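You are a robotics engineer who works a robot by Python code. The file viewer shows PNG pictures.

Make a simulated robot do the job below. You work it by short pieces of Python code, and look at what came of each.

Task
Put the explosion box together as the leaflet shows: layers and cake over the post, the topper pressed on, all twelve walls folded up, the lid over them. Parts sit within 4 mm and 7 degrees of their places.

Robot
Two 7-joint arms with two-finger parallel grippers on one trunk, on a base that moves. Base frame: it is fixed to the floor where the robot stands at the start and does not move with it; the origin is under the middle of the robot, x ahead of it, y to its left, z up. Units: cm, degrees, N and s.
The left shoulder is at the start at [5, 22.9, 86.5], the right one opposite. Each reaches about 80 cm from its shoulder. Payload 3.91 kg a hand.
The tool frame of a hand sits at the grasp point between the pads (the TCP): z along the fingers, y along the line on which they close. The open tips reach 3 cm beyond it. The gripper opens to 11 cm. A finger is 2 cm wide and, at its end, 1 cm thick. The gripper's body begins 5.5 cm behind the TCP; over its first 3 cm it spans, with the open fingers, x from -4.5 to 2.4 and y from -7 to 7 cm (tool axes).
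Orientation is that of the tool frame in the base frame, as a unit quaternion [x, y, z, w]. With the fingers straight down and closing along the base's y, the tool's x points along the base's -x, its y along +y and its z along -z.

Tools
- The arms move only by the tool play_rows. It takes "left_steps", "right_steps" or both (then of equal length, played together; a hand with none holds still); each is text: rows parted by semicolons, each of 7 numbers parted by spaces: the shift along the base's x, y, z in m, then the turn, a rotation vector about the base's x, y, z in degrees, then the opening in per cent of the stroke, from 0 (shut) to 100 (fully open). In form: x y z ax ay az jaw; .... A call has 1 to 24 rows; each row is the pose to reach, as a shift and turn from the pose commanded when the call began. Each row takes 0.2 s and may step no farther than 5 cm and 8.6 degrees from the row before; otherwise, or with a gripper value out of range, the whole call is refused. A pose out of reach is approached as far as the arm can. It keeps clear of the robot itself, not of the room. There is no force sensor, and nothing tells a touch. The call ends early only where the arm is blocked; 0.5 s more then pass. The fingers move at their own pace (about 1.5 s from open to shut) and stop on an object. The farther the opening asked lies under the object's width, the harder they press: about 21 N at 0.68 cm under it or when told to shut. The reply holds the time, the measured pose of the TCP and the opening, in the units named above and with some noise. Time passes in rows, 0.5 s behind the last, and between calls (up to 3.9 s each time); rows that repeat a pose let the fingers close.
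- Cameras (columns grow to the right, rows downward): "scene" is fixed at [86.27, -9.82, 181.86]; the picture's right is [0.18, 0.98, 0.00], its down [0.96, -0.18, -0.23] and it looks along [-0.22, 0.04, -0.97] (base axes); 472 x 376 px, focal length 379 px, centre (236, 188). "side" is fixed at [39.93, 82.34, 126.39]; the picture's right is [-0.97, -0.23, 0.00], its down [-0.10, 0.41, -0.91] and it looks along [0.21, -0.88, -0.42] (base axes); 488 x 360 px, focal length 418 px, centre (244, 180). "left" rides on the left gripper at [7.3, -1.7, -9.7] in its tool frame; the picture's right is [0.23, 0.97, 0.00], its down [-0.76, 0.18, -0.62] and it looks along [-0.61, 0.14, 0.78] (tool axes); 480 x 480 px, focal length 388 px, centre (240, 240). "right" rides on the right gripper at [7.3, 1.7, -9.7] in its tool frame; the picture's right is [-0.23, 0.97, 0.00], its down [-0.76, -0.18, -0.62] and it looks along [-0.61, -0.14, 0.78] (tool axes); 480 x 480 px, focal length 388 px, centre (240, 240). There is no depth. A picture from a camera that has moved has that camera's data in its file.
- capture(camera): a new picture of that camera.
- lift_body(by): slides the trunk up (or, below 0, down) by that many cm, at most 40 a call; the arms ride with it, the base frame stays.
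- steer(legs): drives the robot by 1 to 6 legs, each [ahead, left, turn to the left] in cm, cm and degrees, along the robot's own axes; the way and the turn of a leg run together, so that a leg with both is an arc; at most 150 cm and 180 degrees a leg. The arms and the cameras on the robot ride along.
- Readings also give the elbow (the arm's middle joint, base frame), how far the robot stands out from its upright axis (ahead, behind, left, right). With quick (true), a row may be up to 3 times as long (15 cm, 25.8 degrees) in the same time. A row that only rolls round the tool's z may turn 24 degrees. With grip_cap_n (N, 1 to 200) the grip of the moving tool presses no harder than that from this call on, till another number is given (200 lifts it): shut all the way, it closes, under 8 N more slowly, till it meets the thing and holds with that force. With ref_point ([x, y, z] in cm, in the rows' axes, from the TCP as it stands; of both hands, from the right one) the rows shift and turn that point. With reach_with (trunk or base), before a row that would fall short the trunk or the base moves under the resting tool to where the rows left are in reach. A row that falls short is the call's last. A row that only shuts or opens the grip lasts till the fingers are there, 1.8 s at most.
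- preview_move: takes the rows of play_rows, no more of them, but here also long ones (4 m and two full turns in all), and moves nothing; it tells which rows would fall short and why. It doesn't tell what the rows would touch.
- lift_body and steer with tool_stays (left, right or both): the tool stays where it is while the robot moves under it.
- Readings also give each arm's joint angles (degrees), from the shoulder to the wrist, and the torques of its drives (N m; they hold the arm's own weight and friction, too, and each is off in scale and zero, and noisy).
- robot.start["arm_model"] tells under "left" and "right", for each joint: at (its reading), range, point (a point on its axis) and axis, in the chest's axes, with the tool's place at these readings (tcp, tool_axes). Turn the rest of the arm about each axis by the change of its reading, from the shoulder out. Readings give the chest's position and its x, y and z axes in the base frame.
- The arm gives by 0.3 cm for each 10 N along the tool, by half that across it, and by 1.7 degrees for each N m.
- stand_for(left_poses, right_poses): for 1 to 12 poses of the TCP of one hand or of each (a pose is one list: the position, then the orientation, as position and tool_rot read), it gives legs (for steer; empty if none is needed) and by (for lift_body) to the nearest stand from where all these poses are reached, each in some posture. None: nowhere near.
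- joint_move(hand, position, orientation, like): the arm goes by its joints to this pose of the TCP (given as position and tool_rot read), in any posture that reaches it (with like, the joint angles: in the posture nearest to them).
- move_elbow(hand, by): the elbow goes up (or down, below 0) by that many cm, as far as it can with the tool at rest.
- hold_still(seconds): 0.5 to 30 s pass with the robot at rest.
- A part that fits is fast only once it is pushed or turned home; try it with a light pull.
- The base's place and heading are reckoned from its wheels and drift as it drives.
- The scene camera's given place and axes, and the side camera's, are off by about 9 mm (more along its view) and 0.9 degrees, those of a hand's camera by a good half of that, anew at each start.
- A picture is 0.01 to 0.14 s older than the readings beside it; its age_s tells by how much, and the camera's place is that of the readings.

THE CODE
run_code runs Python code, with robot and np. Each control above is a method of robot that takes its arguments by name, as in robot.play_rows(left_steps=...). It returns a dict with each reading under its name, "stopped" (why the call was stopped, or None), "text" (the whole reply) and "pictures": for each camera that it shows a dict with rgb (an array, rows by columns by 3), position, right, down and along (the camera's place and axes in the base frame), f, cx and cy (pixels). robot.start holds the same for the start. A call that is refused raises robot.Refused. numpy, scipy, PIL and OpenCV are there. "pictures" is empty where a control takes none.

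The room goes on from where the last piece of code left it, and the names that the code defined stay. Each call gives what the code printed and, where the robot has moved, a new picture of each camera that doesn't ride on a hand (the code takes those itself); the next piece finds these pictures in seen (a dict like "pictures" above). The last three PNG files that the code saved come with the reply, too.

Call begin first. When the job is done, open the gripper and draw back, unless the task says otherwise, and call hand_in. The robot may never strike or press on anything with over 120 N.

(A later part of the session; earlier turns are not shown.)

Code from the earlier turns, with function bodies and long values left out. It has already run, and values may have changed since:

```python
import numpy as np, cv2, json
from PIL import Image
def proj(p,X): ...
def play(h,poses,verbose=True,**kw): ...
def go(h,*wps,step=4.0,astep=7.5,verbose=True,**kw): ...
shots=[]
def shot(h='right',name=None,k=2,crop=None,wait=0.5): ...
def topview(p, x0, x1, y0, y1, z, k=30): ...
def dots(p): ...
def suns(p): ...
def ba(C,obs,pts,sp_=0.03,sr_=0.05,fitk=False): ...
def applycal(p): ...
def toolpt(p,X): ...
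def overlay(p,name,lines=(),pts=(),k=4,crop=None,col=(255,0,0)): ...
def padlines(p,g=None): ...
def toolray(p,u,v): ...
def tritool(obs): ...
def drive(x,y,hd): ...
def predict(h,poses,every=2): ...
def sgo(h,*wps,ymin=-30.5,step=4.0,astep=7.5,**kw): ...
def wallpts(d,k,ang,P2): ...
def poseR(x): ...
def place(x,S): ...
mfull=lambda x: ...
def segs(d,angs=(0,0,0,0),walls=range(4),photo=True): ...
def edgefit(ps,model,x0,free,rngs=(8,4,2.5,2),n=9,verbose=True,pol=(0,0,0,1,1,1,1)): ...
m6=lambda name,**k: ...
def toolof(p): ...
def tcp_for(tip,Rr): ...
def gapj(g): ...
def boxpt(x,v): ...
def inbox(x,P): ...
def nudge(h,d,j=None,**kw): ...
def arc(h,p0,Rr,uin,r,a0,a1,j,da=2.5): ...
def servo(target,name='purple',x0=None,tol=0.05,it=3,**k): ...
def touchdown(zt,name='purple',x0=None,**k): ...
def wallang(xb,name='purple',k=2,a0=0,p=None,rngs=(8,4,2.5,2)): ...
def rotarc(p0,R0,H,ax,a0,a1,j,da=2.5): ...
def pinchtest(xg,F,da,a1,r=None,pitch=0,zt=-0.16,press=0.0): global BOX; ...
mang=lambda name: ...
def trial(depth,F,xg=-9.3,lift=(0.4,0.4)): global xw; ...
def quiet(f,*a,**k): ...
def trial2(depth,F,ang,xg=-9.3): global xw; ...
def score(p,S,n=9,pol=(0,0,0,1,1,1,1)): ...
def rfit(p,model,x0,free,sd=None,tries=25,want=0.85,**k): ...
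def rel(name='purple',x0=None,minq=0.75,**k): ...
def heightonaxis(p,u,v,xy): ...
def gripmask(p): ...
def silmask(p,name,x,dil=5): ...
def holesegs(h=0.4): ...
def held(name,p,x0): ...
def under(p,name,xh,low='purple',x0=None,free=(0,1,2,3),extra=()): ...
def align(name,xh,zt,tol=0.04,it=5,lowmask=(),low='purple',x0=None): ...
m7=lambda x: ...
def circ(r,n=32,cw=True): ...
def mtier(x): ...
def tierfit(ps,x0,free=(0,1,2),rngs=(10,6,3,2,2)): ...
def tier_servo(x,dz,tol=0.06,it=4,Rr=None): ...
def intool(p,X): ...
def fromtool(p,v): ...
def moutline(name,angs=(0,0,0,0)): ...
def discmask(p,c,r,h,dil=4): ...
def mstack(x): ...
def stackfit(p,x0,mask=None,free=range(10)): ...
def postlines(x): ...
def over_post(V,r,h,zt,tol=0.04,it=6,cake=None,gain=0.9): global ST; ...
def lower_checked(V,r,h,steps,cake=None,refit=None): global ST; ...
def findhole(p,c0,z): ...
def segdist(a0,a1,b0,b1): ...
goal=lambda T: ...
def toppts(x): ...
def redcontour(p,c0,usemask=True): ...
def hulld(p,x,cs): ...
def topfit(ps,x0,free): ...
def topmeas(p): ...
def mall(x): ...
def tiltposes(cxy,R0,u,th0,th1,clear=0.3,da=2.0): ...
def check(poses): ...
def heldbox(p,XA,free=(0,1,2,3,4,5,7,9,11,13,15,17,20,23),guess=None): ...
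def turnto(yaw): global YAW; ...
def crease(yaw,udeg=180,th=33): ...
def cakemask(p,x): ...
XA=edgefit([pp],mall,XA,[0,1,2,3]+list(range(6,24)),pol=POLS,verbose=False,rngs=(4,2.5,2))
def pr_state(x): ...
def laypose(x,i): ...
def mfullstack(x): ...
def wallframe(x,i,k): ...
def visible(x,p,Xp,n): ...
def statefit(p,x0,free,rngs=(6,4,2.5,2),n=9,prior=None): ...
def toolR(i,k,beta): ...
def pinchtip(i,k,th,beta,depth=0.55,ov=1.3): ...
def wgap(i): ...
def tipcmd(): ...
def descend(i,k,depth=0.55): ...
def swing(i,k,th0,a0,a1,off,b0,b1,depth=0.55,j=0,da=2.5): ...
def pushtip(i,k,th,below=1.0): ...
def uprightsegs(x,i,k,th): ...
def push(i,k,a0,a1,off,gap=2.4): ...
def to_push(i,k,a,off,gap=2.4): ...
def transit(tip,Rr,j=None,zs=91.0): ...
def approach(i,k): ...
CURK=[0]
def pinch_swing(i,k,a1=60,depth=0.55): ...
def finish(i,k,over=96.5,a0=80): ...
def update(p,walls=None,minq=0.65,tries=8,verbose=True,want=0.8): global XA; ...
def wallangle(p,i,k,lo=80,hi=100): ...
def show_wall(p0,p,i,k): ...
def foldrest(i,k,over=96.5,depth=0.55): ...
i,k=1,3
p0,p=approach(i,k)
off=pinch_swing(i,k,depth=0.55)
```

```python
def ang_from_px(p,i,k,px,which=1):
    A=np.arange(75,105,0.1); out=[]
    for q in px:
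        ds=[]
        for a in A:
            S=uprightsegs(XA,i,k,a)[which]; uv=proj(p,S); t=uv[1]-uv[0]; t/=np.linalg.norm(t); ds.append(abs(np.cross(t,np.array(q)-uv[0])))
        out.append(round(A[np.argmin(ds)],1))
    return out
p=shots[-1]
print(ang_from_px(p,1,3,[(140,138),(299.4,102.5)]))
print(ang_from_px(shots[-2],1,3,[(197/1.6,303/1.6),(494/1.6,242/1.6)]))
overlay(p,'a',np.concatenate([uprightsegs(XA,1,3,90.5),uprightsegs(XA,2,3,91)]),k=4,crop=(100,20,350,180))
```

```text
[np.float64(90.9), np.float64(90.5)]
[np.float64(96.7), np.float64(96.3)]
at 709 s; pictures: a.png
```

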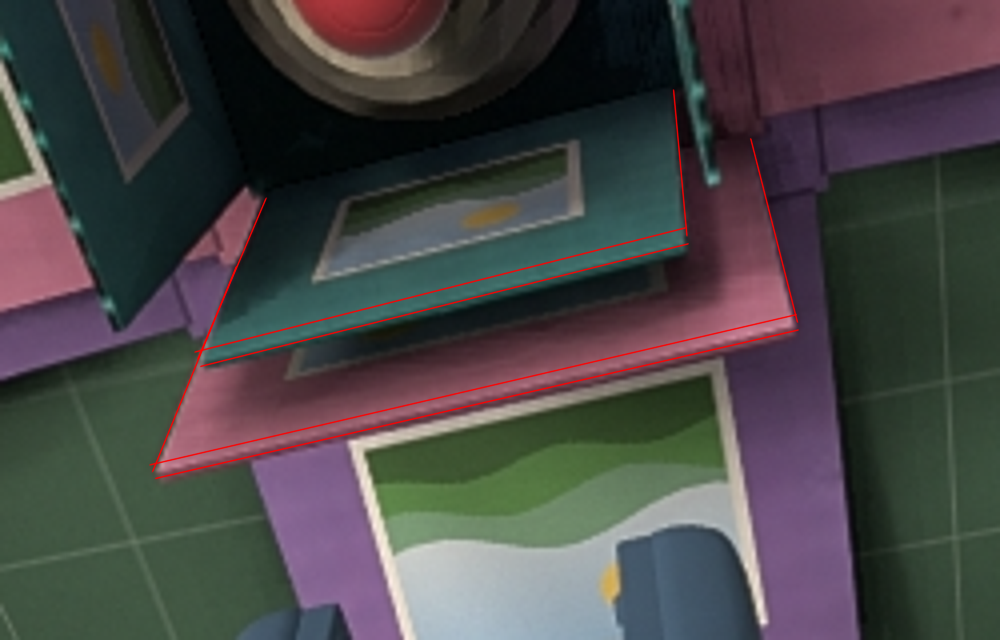

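```python
XA[13]=90.5; XA[17]=90.7
i,k=1,0; CURK[:]=[k]; p0,p=approach(i,k); show_wall(p0,p,i,k)
```

```text
right at [ 92.63 -19.36  91.6 ] err [0.03 0.15 0.14] [ 0.24 -0.08  0.31] gap 7.58 q [59.7, 74.3, -46.0, 57.1, 75.0, -88.8, 3.1]
state q 0.88 n 89 [ 83.57 -19.72  80.11   0.92] P [18. 18. 17. 12.] K [15. 15. 13. 90.] T [92. 90. 89. 91.] off [ 0.01  0.13  0.02 -0.12  0.13  0.92]
right at [ 92.87 -19.43  86.4 ] err [-0.01  0.01  0.02] [-0.15 -0.02  0.19] gap 7.58 q [48.0, 77.5, -46.5, 62.0, 80.0, -73.3, 6.1]
state q 0.88 n 93 [ 83.56 -19.76  80.13   0.93] P [18. 18. 17. 12.] K [15. 15. 13. 90.] T [92. 90. 89. 91.] off [ 0.07  0.11  0.14 -0.12  0.13  0.92]
at 716 s; pictures: scene, side, c.png
```

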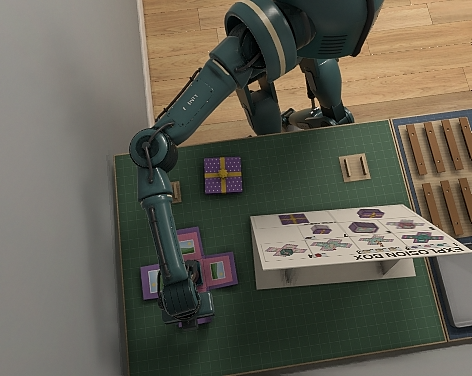

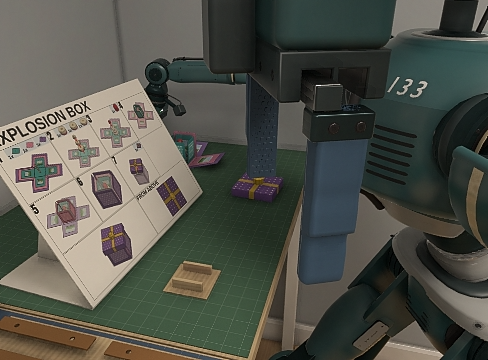

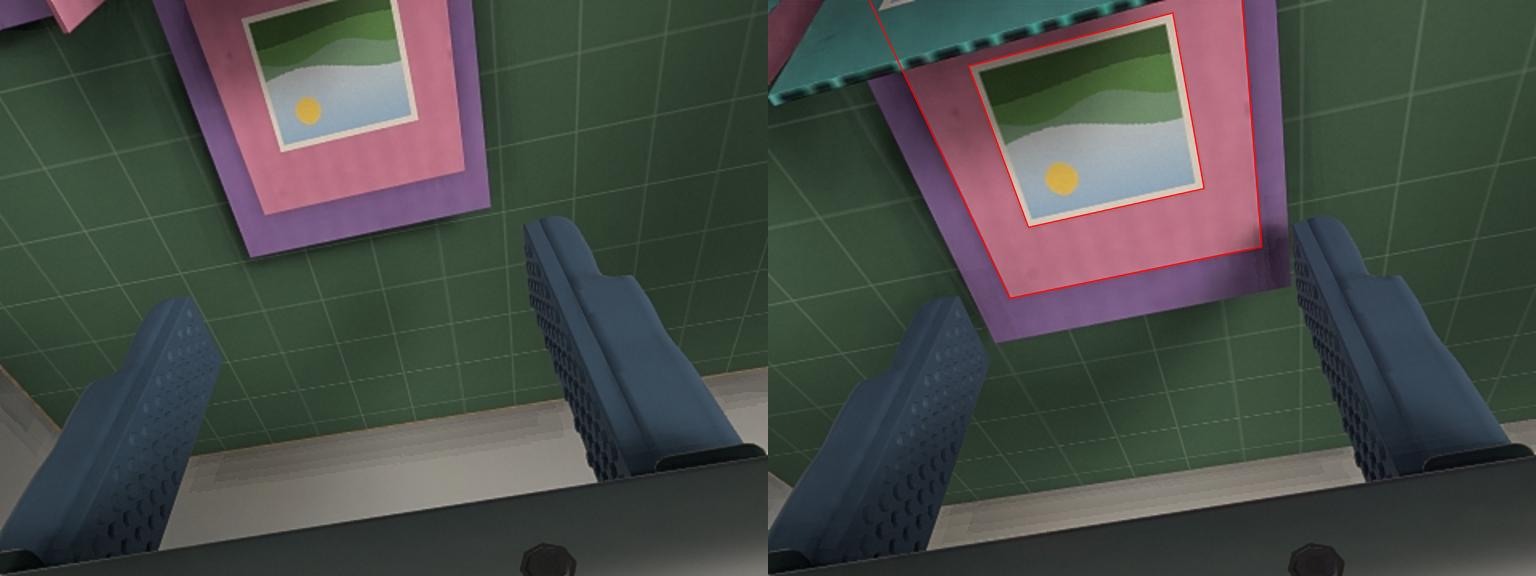

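```python
foldrest(i,k,96,depth=0.55)
```

```text
state q 0.88 n 90 [ 83.57 -19.7   80.18   0.92] P [18. 18. 17. 12.] K [15. 15. 13. 90.] T [92. 90. 89. 91.] off [ 0.08  0.1   0.16 -0.12  0.13  0.92]
descended; tip error [0.09 0.12 0.05]
gaps [6.69, 6.69, 6.69]
state q 1.00 n 39 [ 83.26 -19.64  80.27   1.42] P [13. 18. 17. 12.] K [80. 15. 13. 90.] T [92. 90. 89. 91.] off [-0.08  0.11 -0.09 -0.12  0.13  0.92]
state q 1.00 n 60 [ 83.34 -19.67  80.18   1.33] P [13. 18. 17. 12.] K [96. 15. 13. 90.] T [92. 90. 89. 91.] off [-0.07  0.07 -0.09 -0.12  0.13  0.92]
pushed (97.7, 27.4) [0.09 0.06 0.  ]
state q 1.00 n 75 [ 83.26 -19.66  80.16   1.21] P [13. 18. 17. 12.] K [90. 15. 13. 90.] T [92. 90. 89. 91.] off [-0.07  0.01 -0.01 -0.12  0.13  0.92]
ANGLE pink 0 91.5 25.3
at 735 s; pictures: scene, side, a.png, b.png
```

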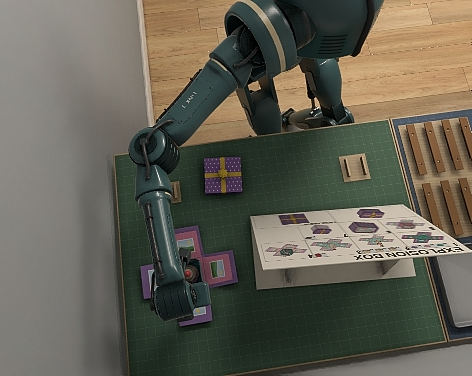

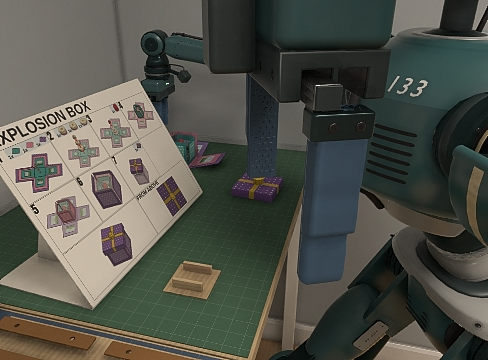

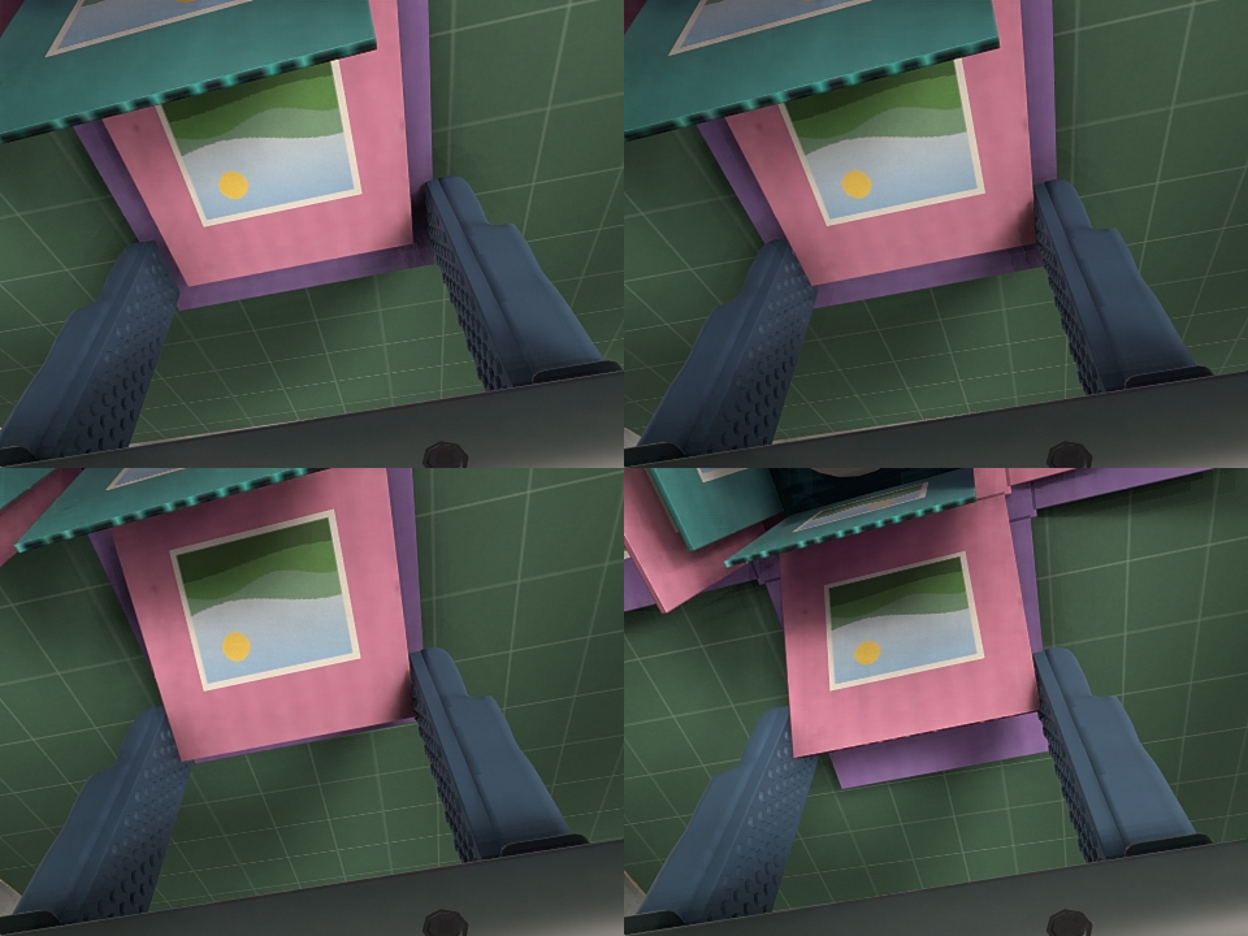

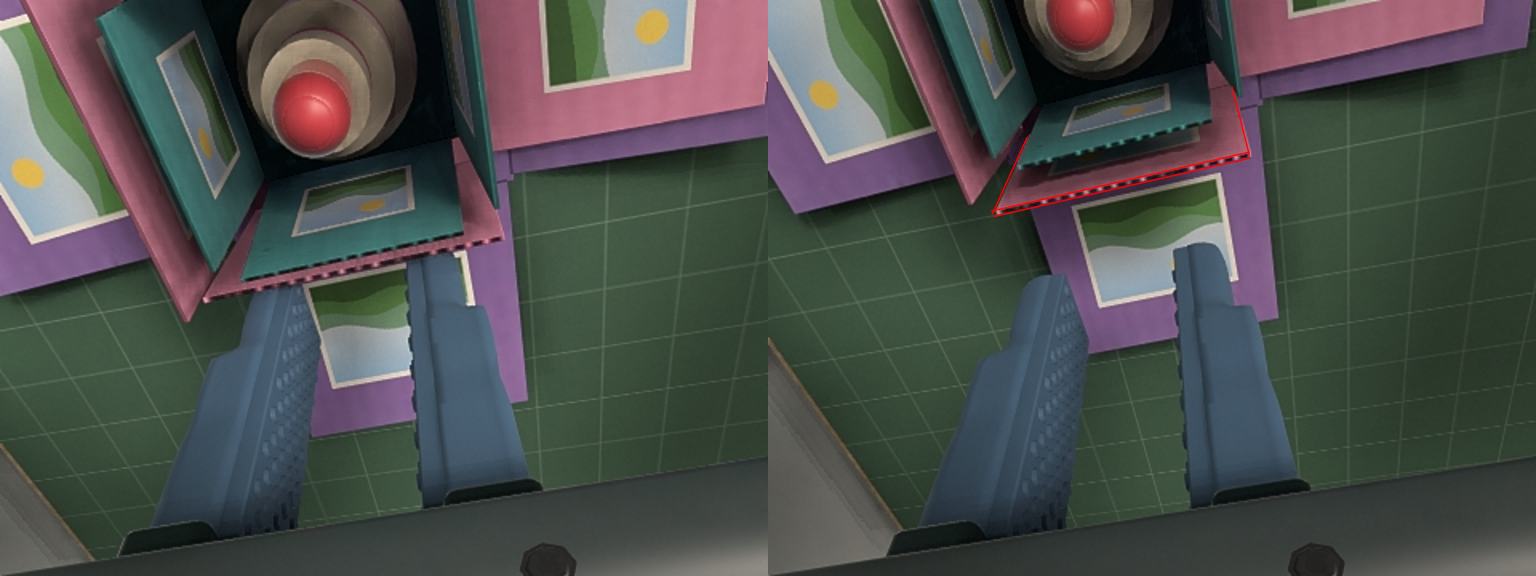

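```python
i,k=1,2; CURK[:]=[k]; p0,p=approach(i,k); show_wall(p0,p,i,k)
```

```text
right at [ 73.96 -19.84  91.46] err [ 0.02 -0.   -0.01] [ 0.2  -0.12  0.05] gap 7.56 q [50.9, 106.0, -61.5, 95.5, 101.5, -87.3, 15.4]
state q 0.99 n 120 [ 83.17 -19.58  80.1    1.43] P [13. 18. 16. 12.] K [92. 15. 14. 90.] T [92. 90. 89. 91.] off [ 0.04  0.07 -0.1  -0.12  0.13  0.92]
right at [ 73.78 -19.77  86.37] err [-0.03 -0.04  0.08] [ 0.04  0.23 -0.06] gap 7.56 q [47.1, 99.9, -64.7, 90.3, 100.7, -86.7, 14.6]
state q 1.00 n 89 [ 83.1  -19.5   80.05   1.44] P [13. 18. 16. 12.] K [92. 15. 14. 90.] T [92. 90. 89. 91.] off [ 0.03  0.08 -0.06 -0.12  0.13  0.92]
at 740 s; pictures: scene, side, c.png
```

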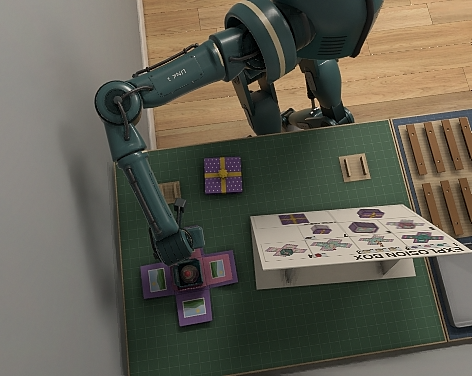

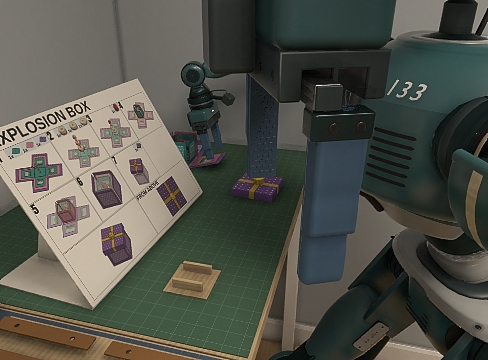

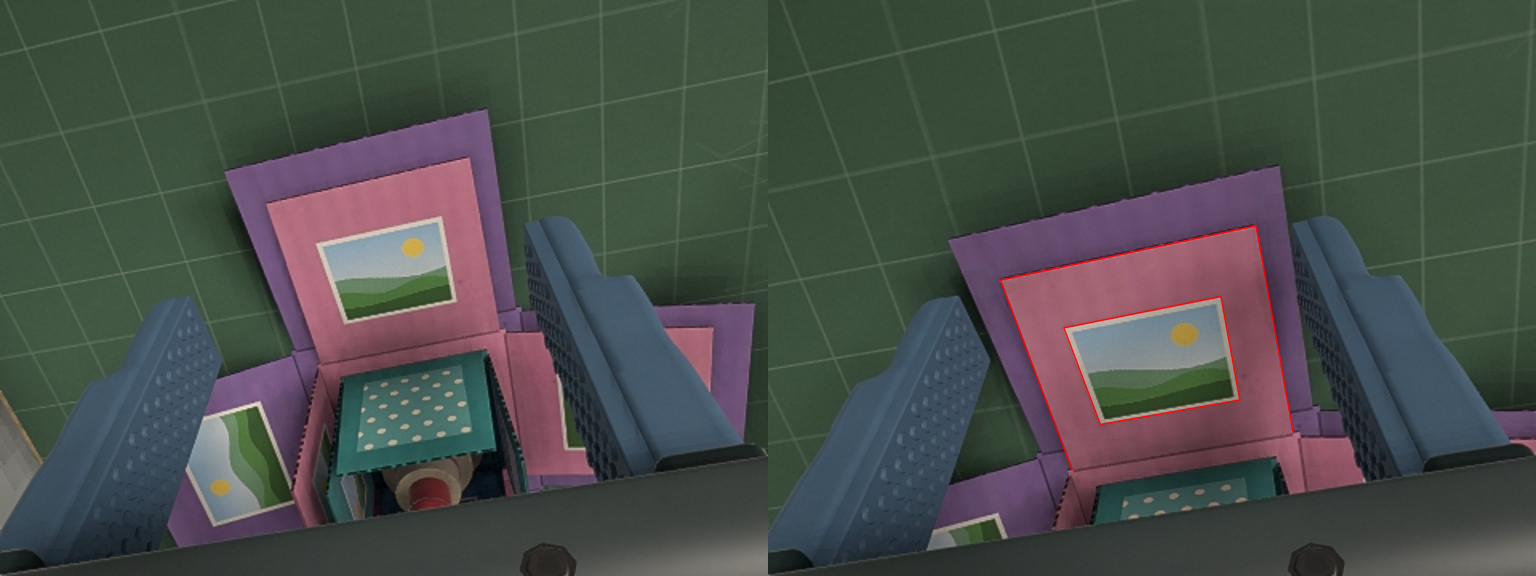

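```python
foldrest(i,k,96.5,depth=0.55)
```

```text
state q 1.00 n 84 [ 83.24 -19.6   80.15   1.35] P [13. 18. 16. 12.] K [92. 15. 14. 90.] T [92. 90. 89. 91.] off [ 0.02  0.08 -0.08 -0.12  0.13  0.92]
descended; tip error [-0.01  0.1   0.09]
gaps [6.63, 6.63, 6.63]
state q 0.93 n 160 [ 83.18 -19.58  80.12   1.3 ] P [13. 18. 13. 12.] K [92. 15. 80. 90.] T [92. 90. 89. 91.] off [ 0.02  0.08 -0.65 -0.12  0.13  0.92]
state q 0.94 n 152 [ 83.21 -19.63  80.39   1.25] P [13. 18. 13. 12.] K [92. 15. 96. 90.] T [92. 90. 89. 91.] off [ 0.02  0.08 -0.5  -0.12  0.13  0.92]
pushed (98.4, 7.8) [-0.01  0.11 -0.03]
state q 0.94 n 148 [ 83.23 -19.66  80.14   1.24] P [13. 18. 13. 12.] K [92. 15. 90. 90.] T [92. 90. 89. 91.] off [ 0.02  0.08 -0.33 -0.12  0.13  0.92]
ANGLE pink 2 89.2 22.9
at 761 s; pictures: scene, side, a.png, b.png
```

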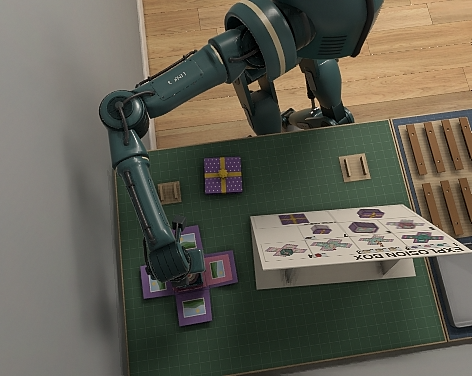

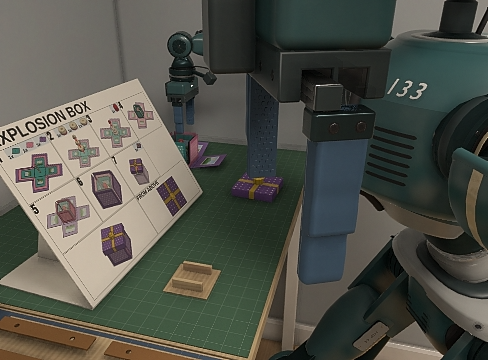

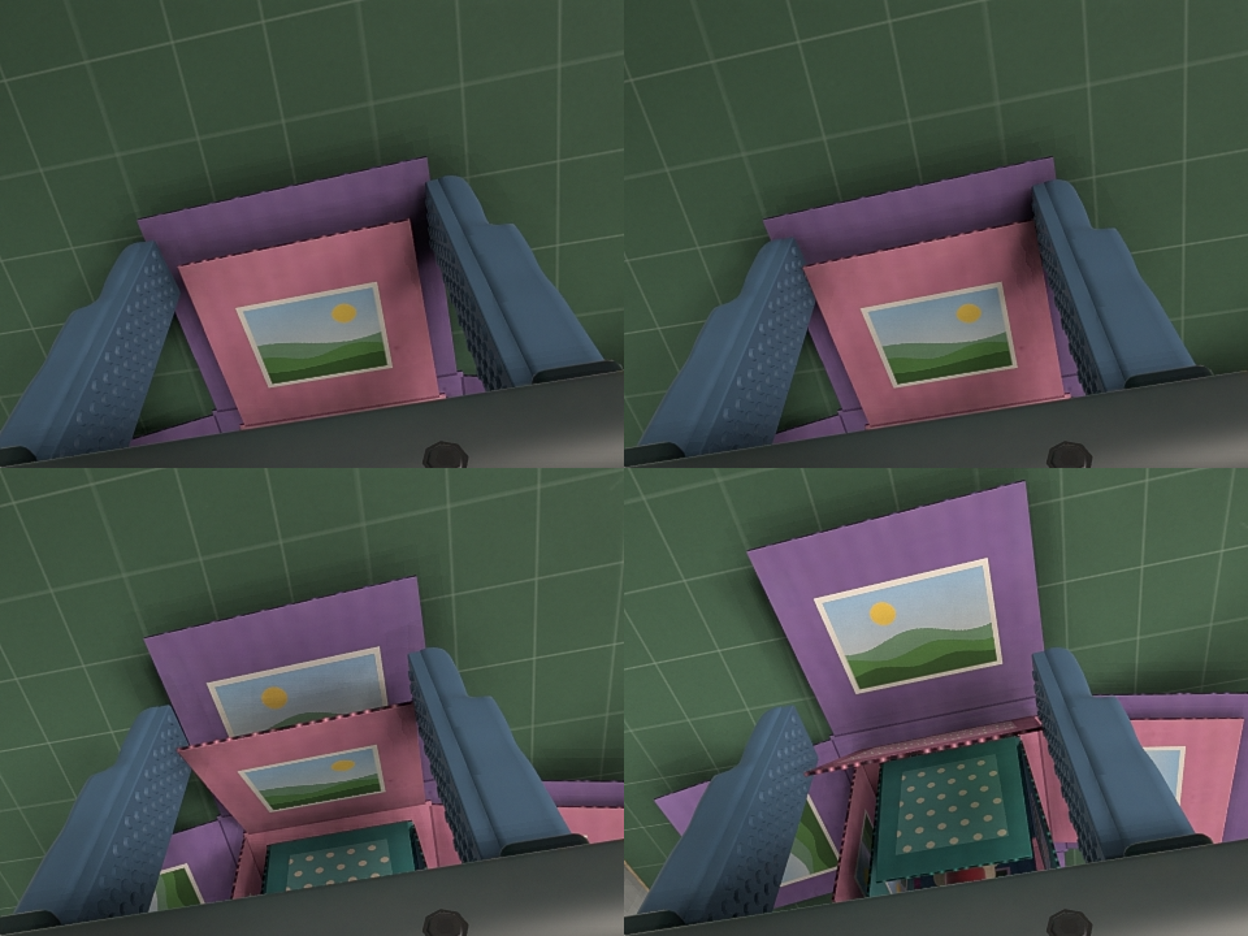

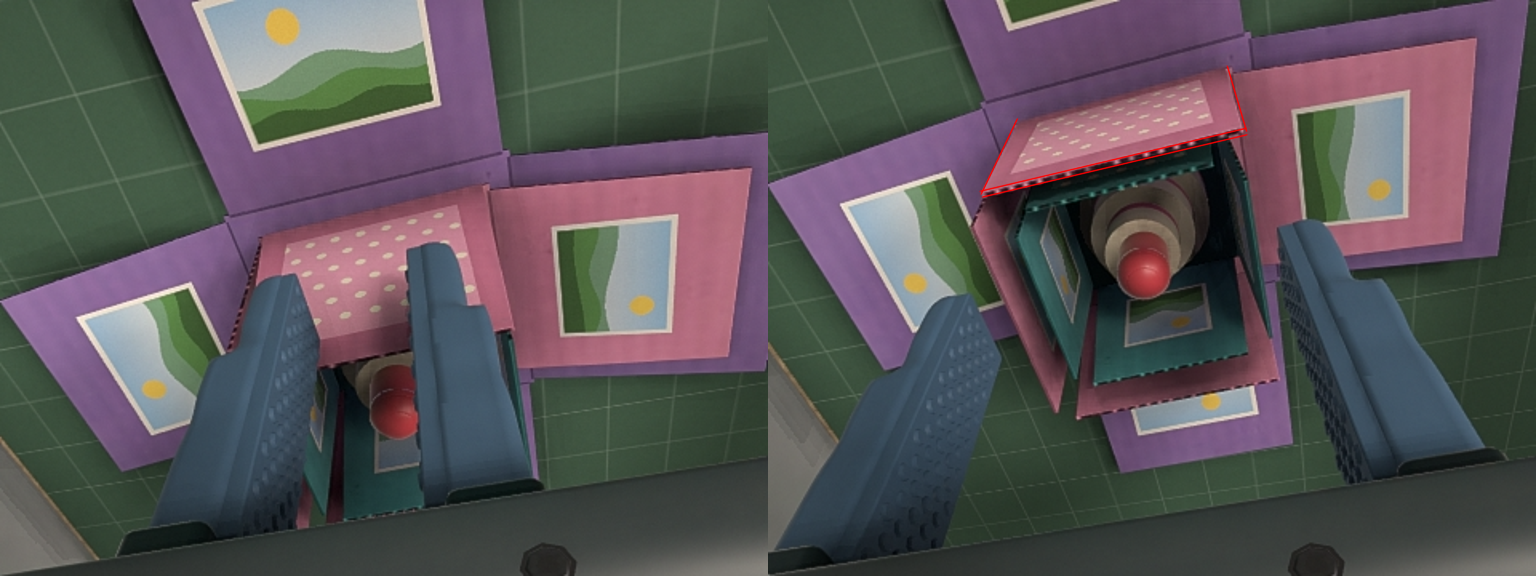

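```python
TILT={0:0,1:11,2:0,3:0}
def pbeta(k,a): return TILT[k]*np.clip((80-a)/30,0,1)
def pushpose(i,k,a,off,extra=0):
    H,u,v,z,_=wallframe(XA,i,k); b=pbeta(k,a); Rr=toolR(i,k,b); s,c=np.sin(np.radians(b)),np.cos(np.radians(b))
    return tcp_for(pushtip(i,k,a)+off+u*(extra+s)+z*s,Rr),Rr
def to_push(i,k,a,off,gap=2.4):
    nudge('right',[0,0,0],j=gapj(wgap(i)-0.2),grip_cap_n=200)
    go('right',pushpose(i,k,a,off,0.6),step=1,astep=4,verbose=False)
    nudge('right',[0,0,0],j=gapj(gap))
    go('right',pushpose(i,k,a,off),step=1,verbose=False)
def push(i,k,a0,a1,off,gap=2.4):
    n=max(1,int(np.ceil(abs(a1-a0)/2.5)))
    play('right',[(*pushpose(i,k,a,off),gapj(gap)) for a in np.linspace(a0,a1,n+1)[1:]],verbose=False)
i,k=1,1; CURK[:]=[k]; p0,p=approach(i,k); show_wall(p0,p,i,k)
```

```text
right at [ 83.13 -10.48  91.57] err [0.03 0.04 0.11] [-0.06 -0.08  0.06] gap 7.59 q [50.3, 87.8, -48.9, 86.6, 96.8, -87.6, -67.2]
state q 1.00 n 79 [ 83.26 -19.57  80.22   1.3 ] P [13. 17. 13. 12.] K [92. 16. 89. 90.] T [92. 90. 89. 91.] off [ 0.02  0.08 -0.08 -0.12  0.13  0.92]
right at [ 83.18 -10.4   86.75] err [ 0.1  -0.13  0.19] [ 0.1 -0.3 -0.2] gap 7.59 q [44.4, 88.3, -52.7, 83.4, 104.7, -76.5, -73.5]
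state q 0.96 n 69 [ 83.35 -19.57  80.13   1.61] P [13. 17. 13. 12.] K [92. 16. 89. 90.] T [92. 90. 89. 91.] off [ 0.02  0.08 -0.04 -0.12  0.13  0.92]
at 768 s; pictures: scene, side, c.png
```

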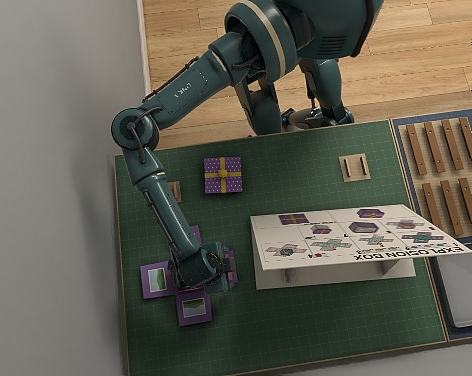

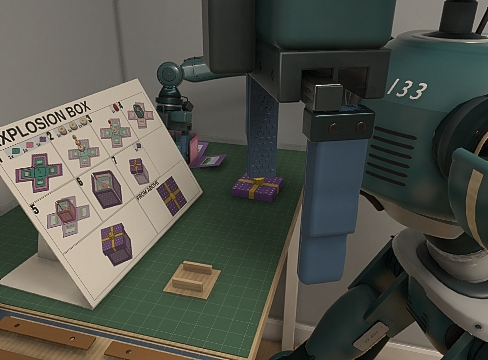

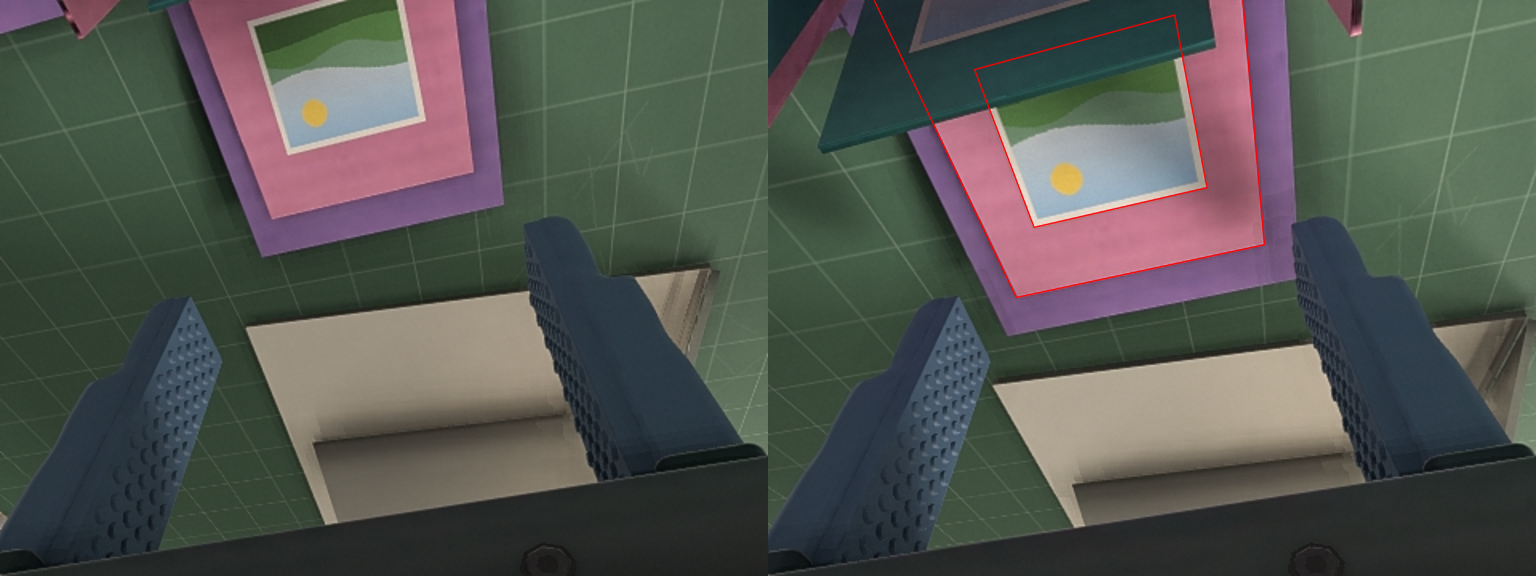

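```python
print(ang_from_px(p,2,1,[((822-768)/1.6,152/1.6),((1215-768)/1.6,46/1.6)]))
overlay(p,'a',np.concatenate([uprightsegs(XA,2,1,90),uprightsegs(XA,1,2,89.2),uprightsegs(XA,1,0,91.5),uprightsegs(XA,2,0,91.5)]),k=2.5,crop=(0,0,480,200))
pp=shots[-3]
print(len(shots), pp['tcp'])
overlay(pp,'b',np.concatenate([uprightsegs(XA,2,k_,XA[14+k_])[:2] for k_ in range(4)]),k=5,crop=(110,40,350,280))
```

```text
[np.float64(89.5), np.float64(89.0)]
412 [ 81.65 -19.65  92.92]
at 768 s; pictures: a.png, b.png
```

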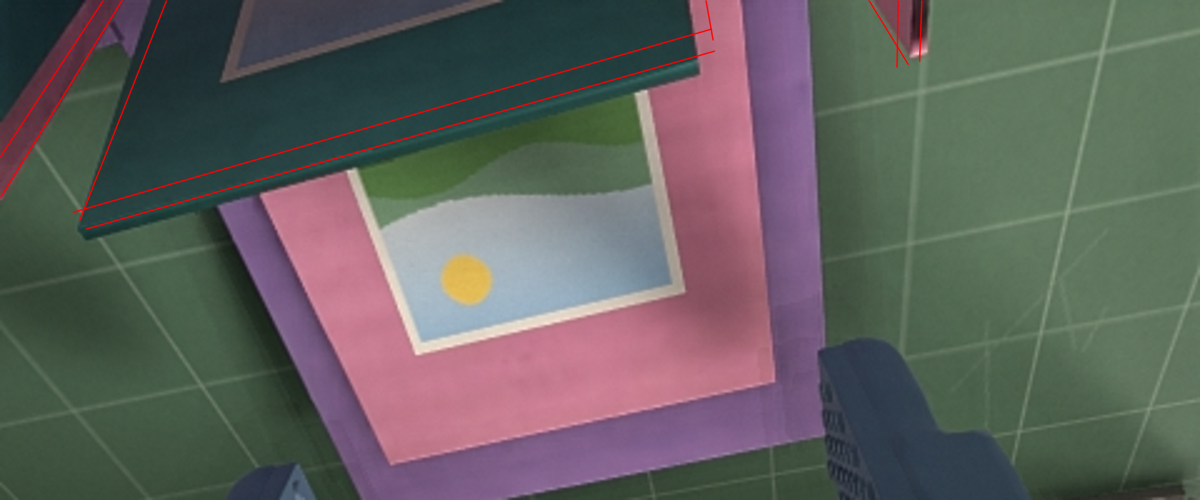

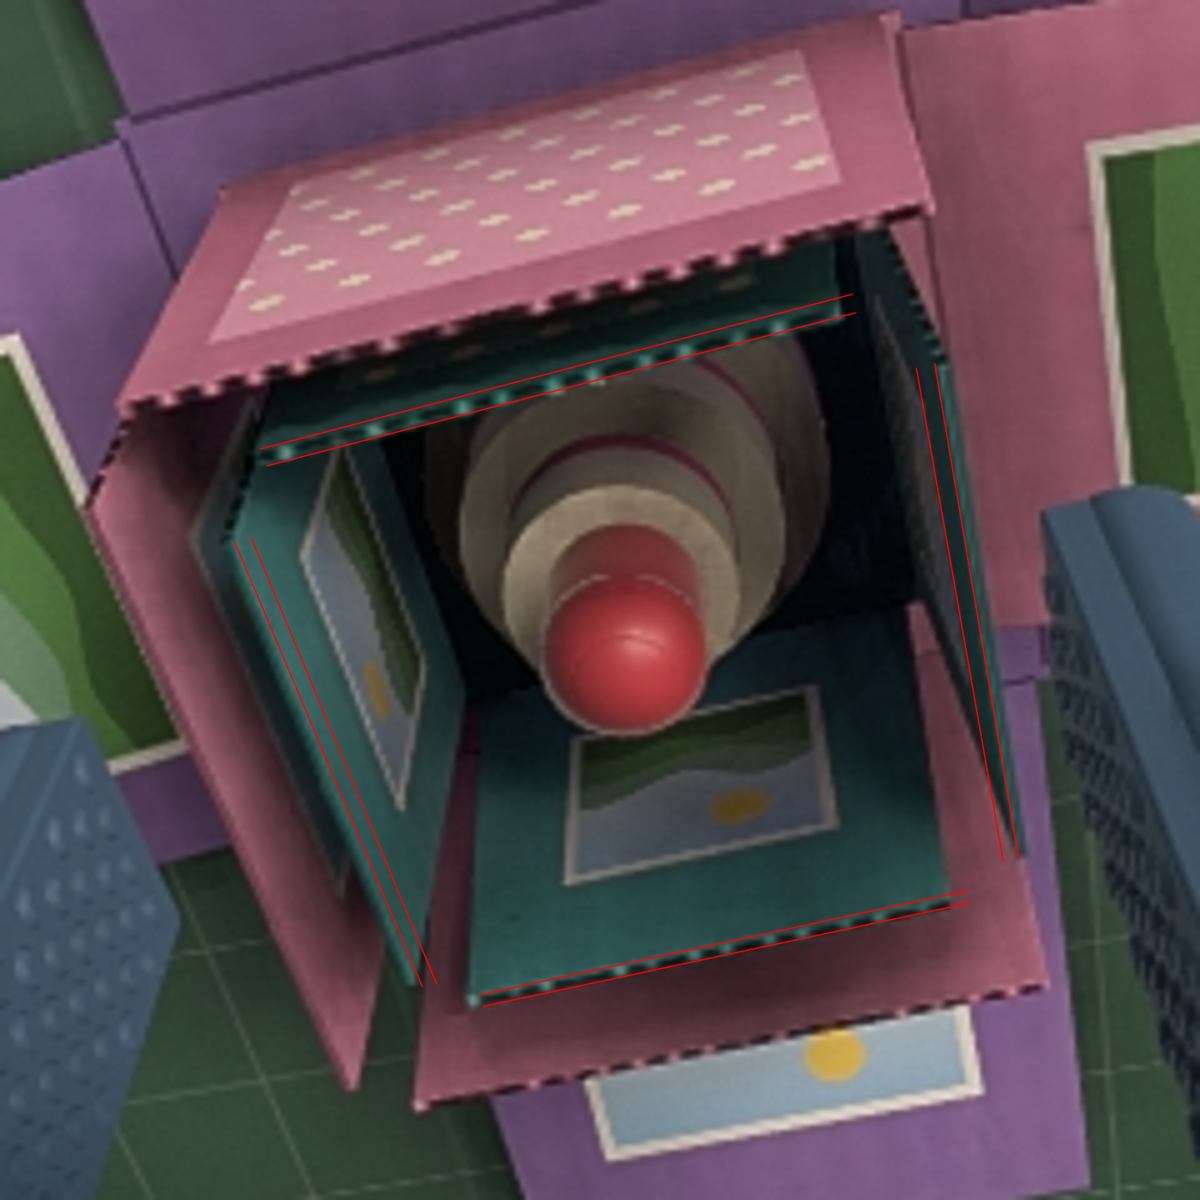

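```python
XA[15]=89.2
foldrest(i,k,96,depth=0.55)
```

```text
state q 0.95 n 64 [ 83.39 -19.58  80.2    1.77] P [13. 17. 13. 12.] K [92. 16. 89. 90.] T [92. 89. 89. 91.] off [ 0.02  0.08 -0.06 -0.12  0.13  0.92]
descended; tip error [ 0.17 -0.17  0.18]
gaps [6.62, 6.65, 6.65]
state q 1.00 n 37 [ 83.3  -19.6   80.26   1.05] P [13. 12. 13. 12.] K [92. 80. 89. 90.] T [92. 89. 89. 91.] off [ 0.02  0.08 -0.06 -0.12  0.13  0.92]
state q 1.00 n 50 [ 83.28 -19.55  80.13   1.13] P [13. 12. 13. 12.] K [92. 96. 89. 90.] T [92. 89. 89. 91.] off [ 0.02  0.08 -0.06 -0.12  0.13  0.92]
pushed (93.5, 7.3) [-0.03  0.1  -0.05]
state q 1.00 n 64 [ 83.39 -19.61  80.21   1.04] P [13. 12. 13. 12.] K [92. 90. 89. 90.] T [92. 89. 89. 91.] off [ 0.02  0.08 -0.06 -0.12  0.13  0.92]
ANGLE pink 1 85.5 7.1
at 787 s; pictures: scene, side, a.png, b.png
```

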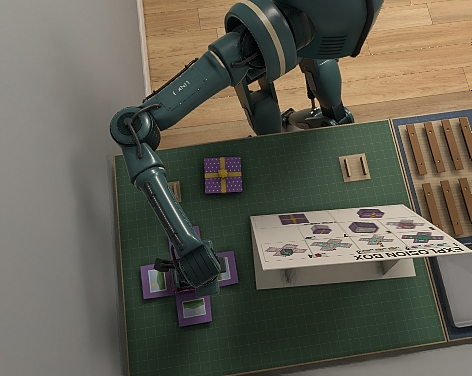

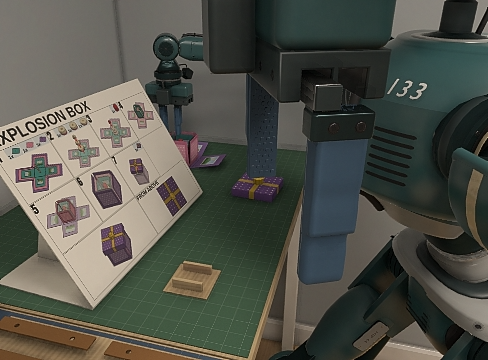

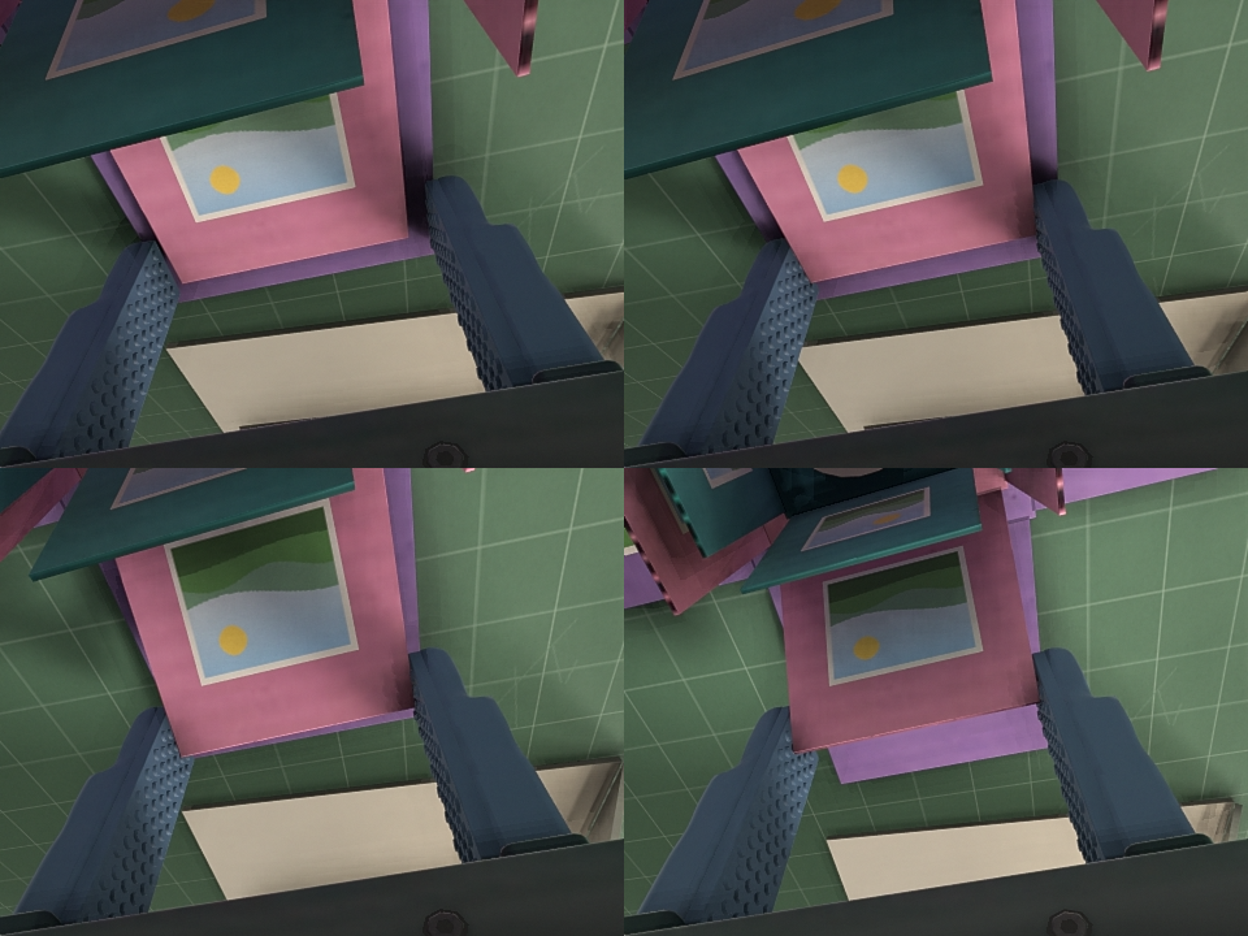

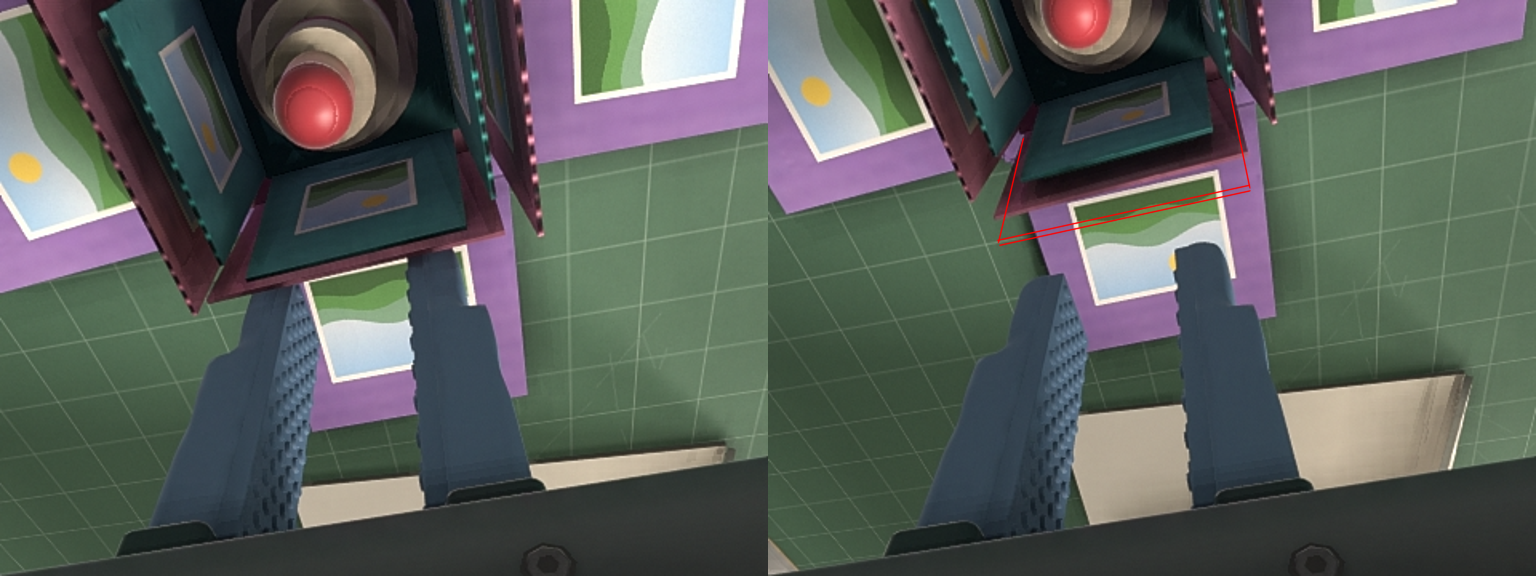

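```python
p=shots[-1]
a=ang_from_px(p,1,1,[((996-768)/1.6,217/1.6),((1247-768)/1.6,151/1.6)]); print(a); XA[11]=np.mean(a)
# overview from above, keep the tool yaw of 90
Rr=toolR(0,1,0); tip=np.r_[XA[0]+0.3,XA[1]+1.0,92.0]
go('right',(tcp_for([tipcmd()[0],tipcmd()[1],92],Rr),Rr),(tcp_for(tip,Rr),Rr,gapj(9.2)),step=2)
p=shot('right'); CURK[:]=[0,1,2,3]; update(p)
L=np.concatenate([uprightsegs(XA,i_,k_,XA[6+4*i_+k_])[:2] for i_ in (1,2) for k_ in range(4)])
a=overlay(p,None,[],k=3,crop=(100,0,380,280)); b=overlay(p,None,L,k=3,crop=(100,0,380,280)); Image.fromarray(np.hstack([a,b])).save('a.png')
```

```text
[np.float64(91.6), np.float64(93.4)]
right at [ 83.8  -18.66  94.88] err [ 0.11 -0.05 -0.12] [0.16 0.   0.09] gap 9.24 q [51.2, 89.0, -43.6, 78.0, 87.9, -97.2, -76.8]
state q 1.00 n 146 [ 83.26 -19.54  80.23   0.98] P [13. 12. 12. 12.] K [92. 92. 89. 90.] T [92. 89. 89. 91.] off [ 0.02  0.08 -0.06 -0.12  0.13  0.92]
at 789 s; pictures: scene, side, a.png
```

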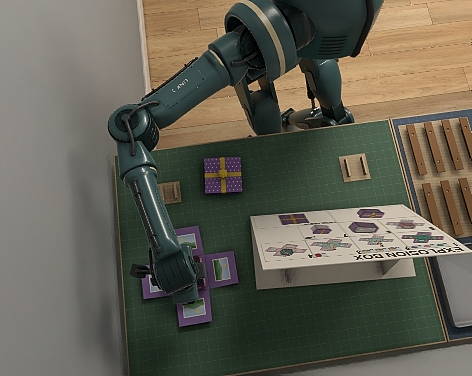

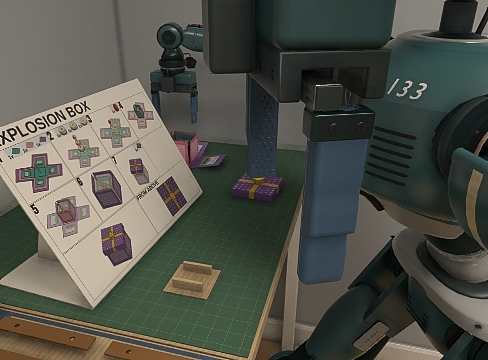

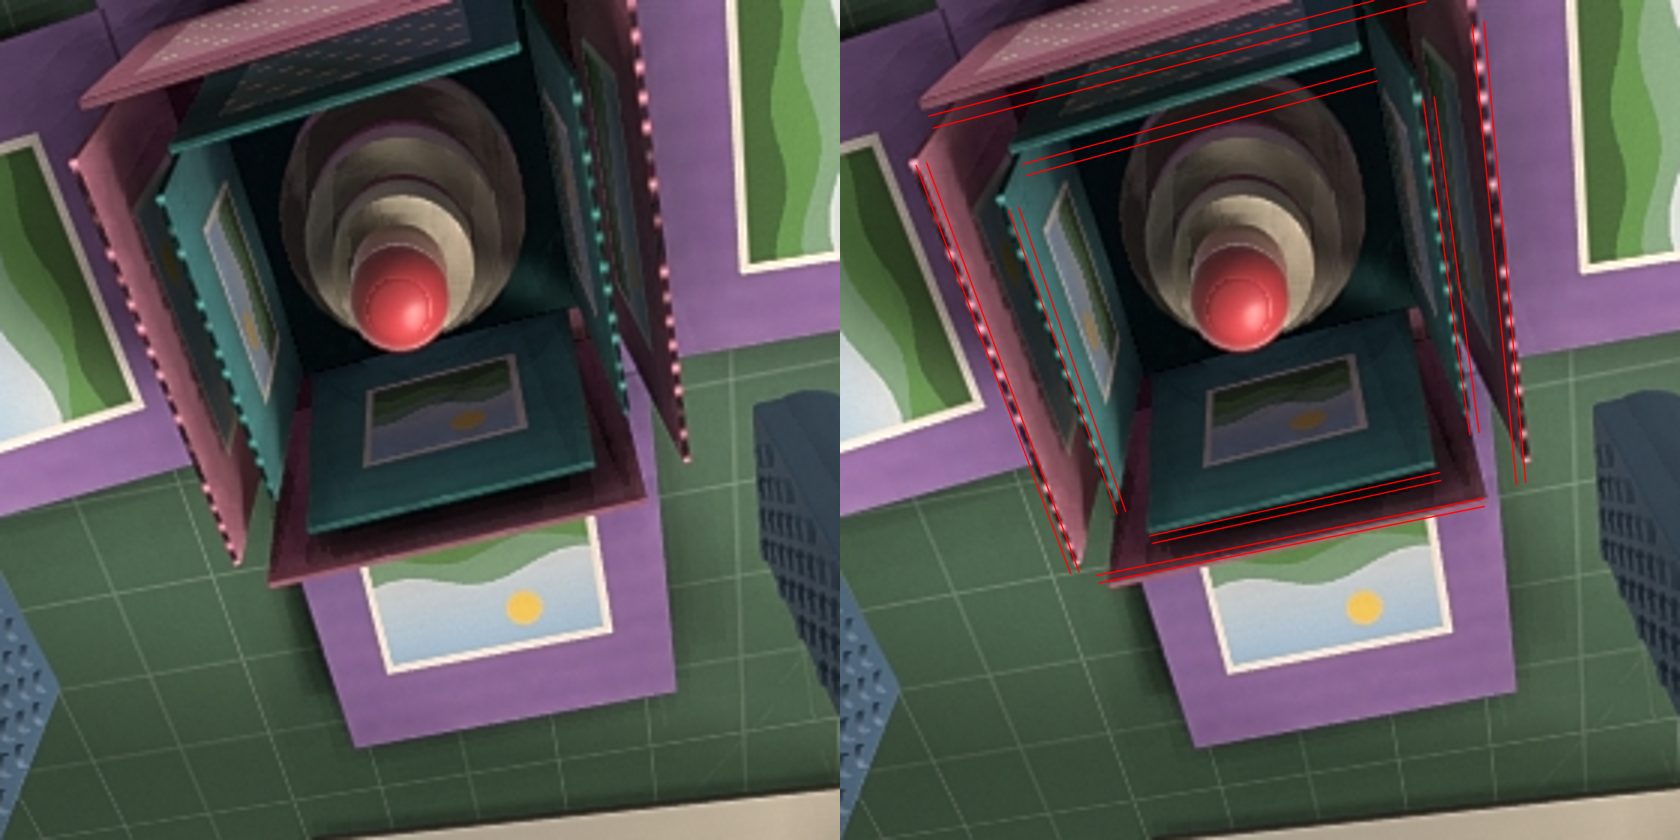

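```python
XA[11]=91.5; XA[19]=0.0
i,k=0,1; CURK[:]=[k]; p0,p=approach(i,k); show_wall(p0,p,i,k)
```

```text
right at [83.07 -8.81 91.27] err [-0.    0.04 -0.21] [0.12 0.18 0.09] gap 9.14 q [47.5, 85.2, -44.4, 88.4, 93.3, -90.0, -63.5]
state q 1.00 n 46 [ 83.58 -19.5   80.17   1.12] P [13. 12. 12. 12.] K [92. 92. 89. 90.] T [92. 89. 89. 91.] off [ 0.02  0.   -0.06 -0.12  0.13  0.92]
right at [83.29 -8.62 86.2 ] err [-0.07 -0.02  0.01] [-0.03  0.14 -0.13] gap 9.14 q [41.3, 85.2, -47.5, 85.5, 98.5, -79.0, -68.1]
state q 1.00 n 53 [ 83.42 -19.6   80.31   1.07] P [13. 12. 12. 12.] K [92. 92. 89. 90.] T [92. 89. 89. 91.] off [ 0.02  0.   -0.06 -0.12  0.13  0.92]
at 792 s; pictures: scene, side, c.png
```

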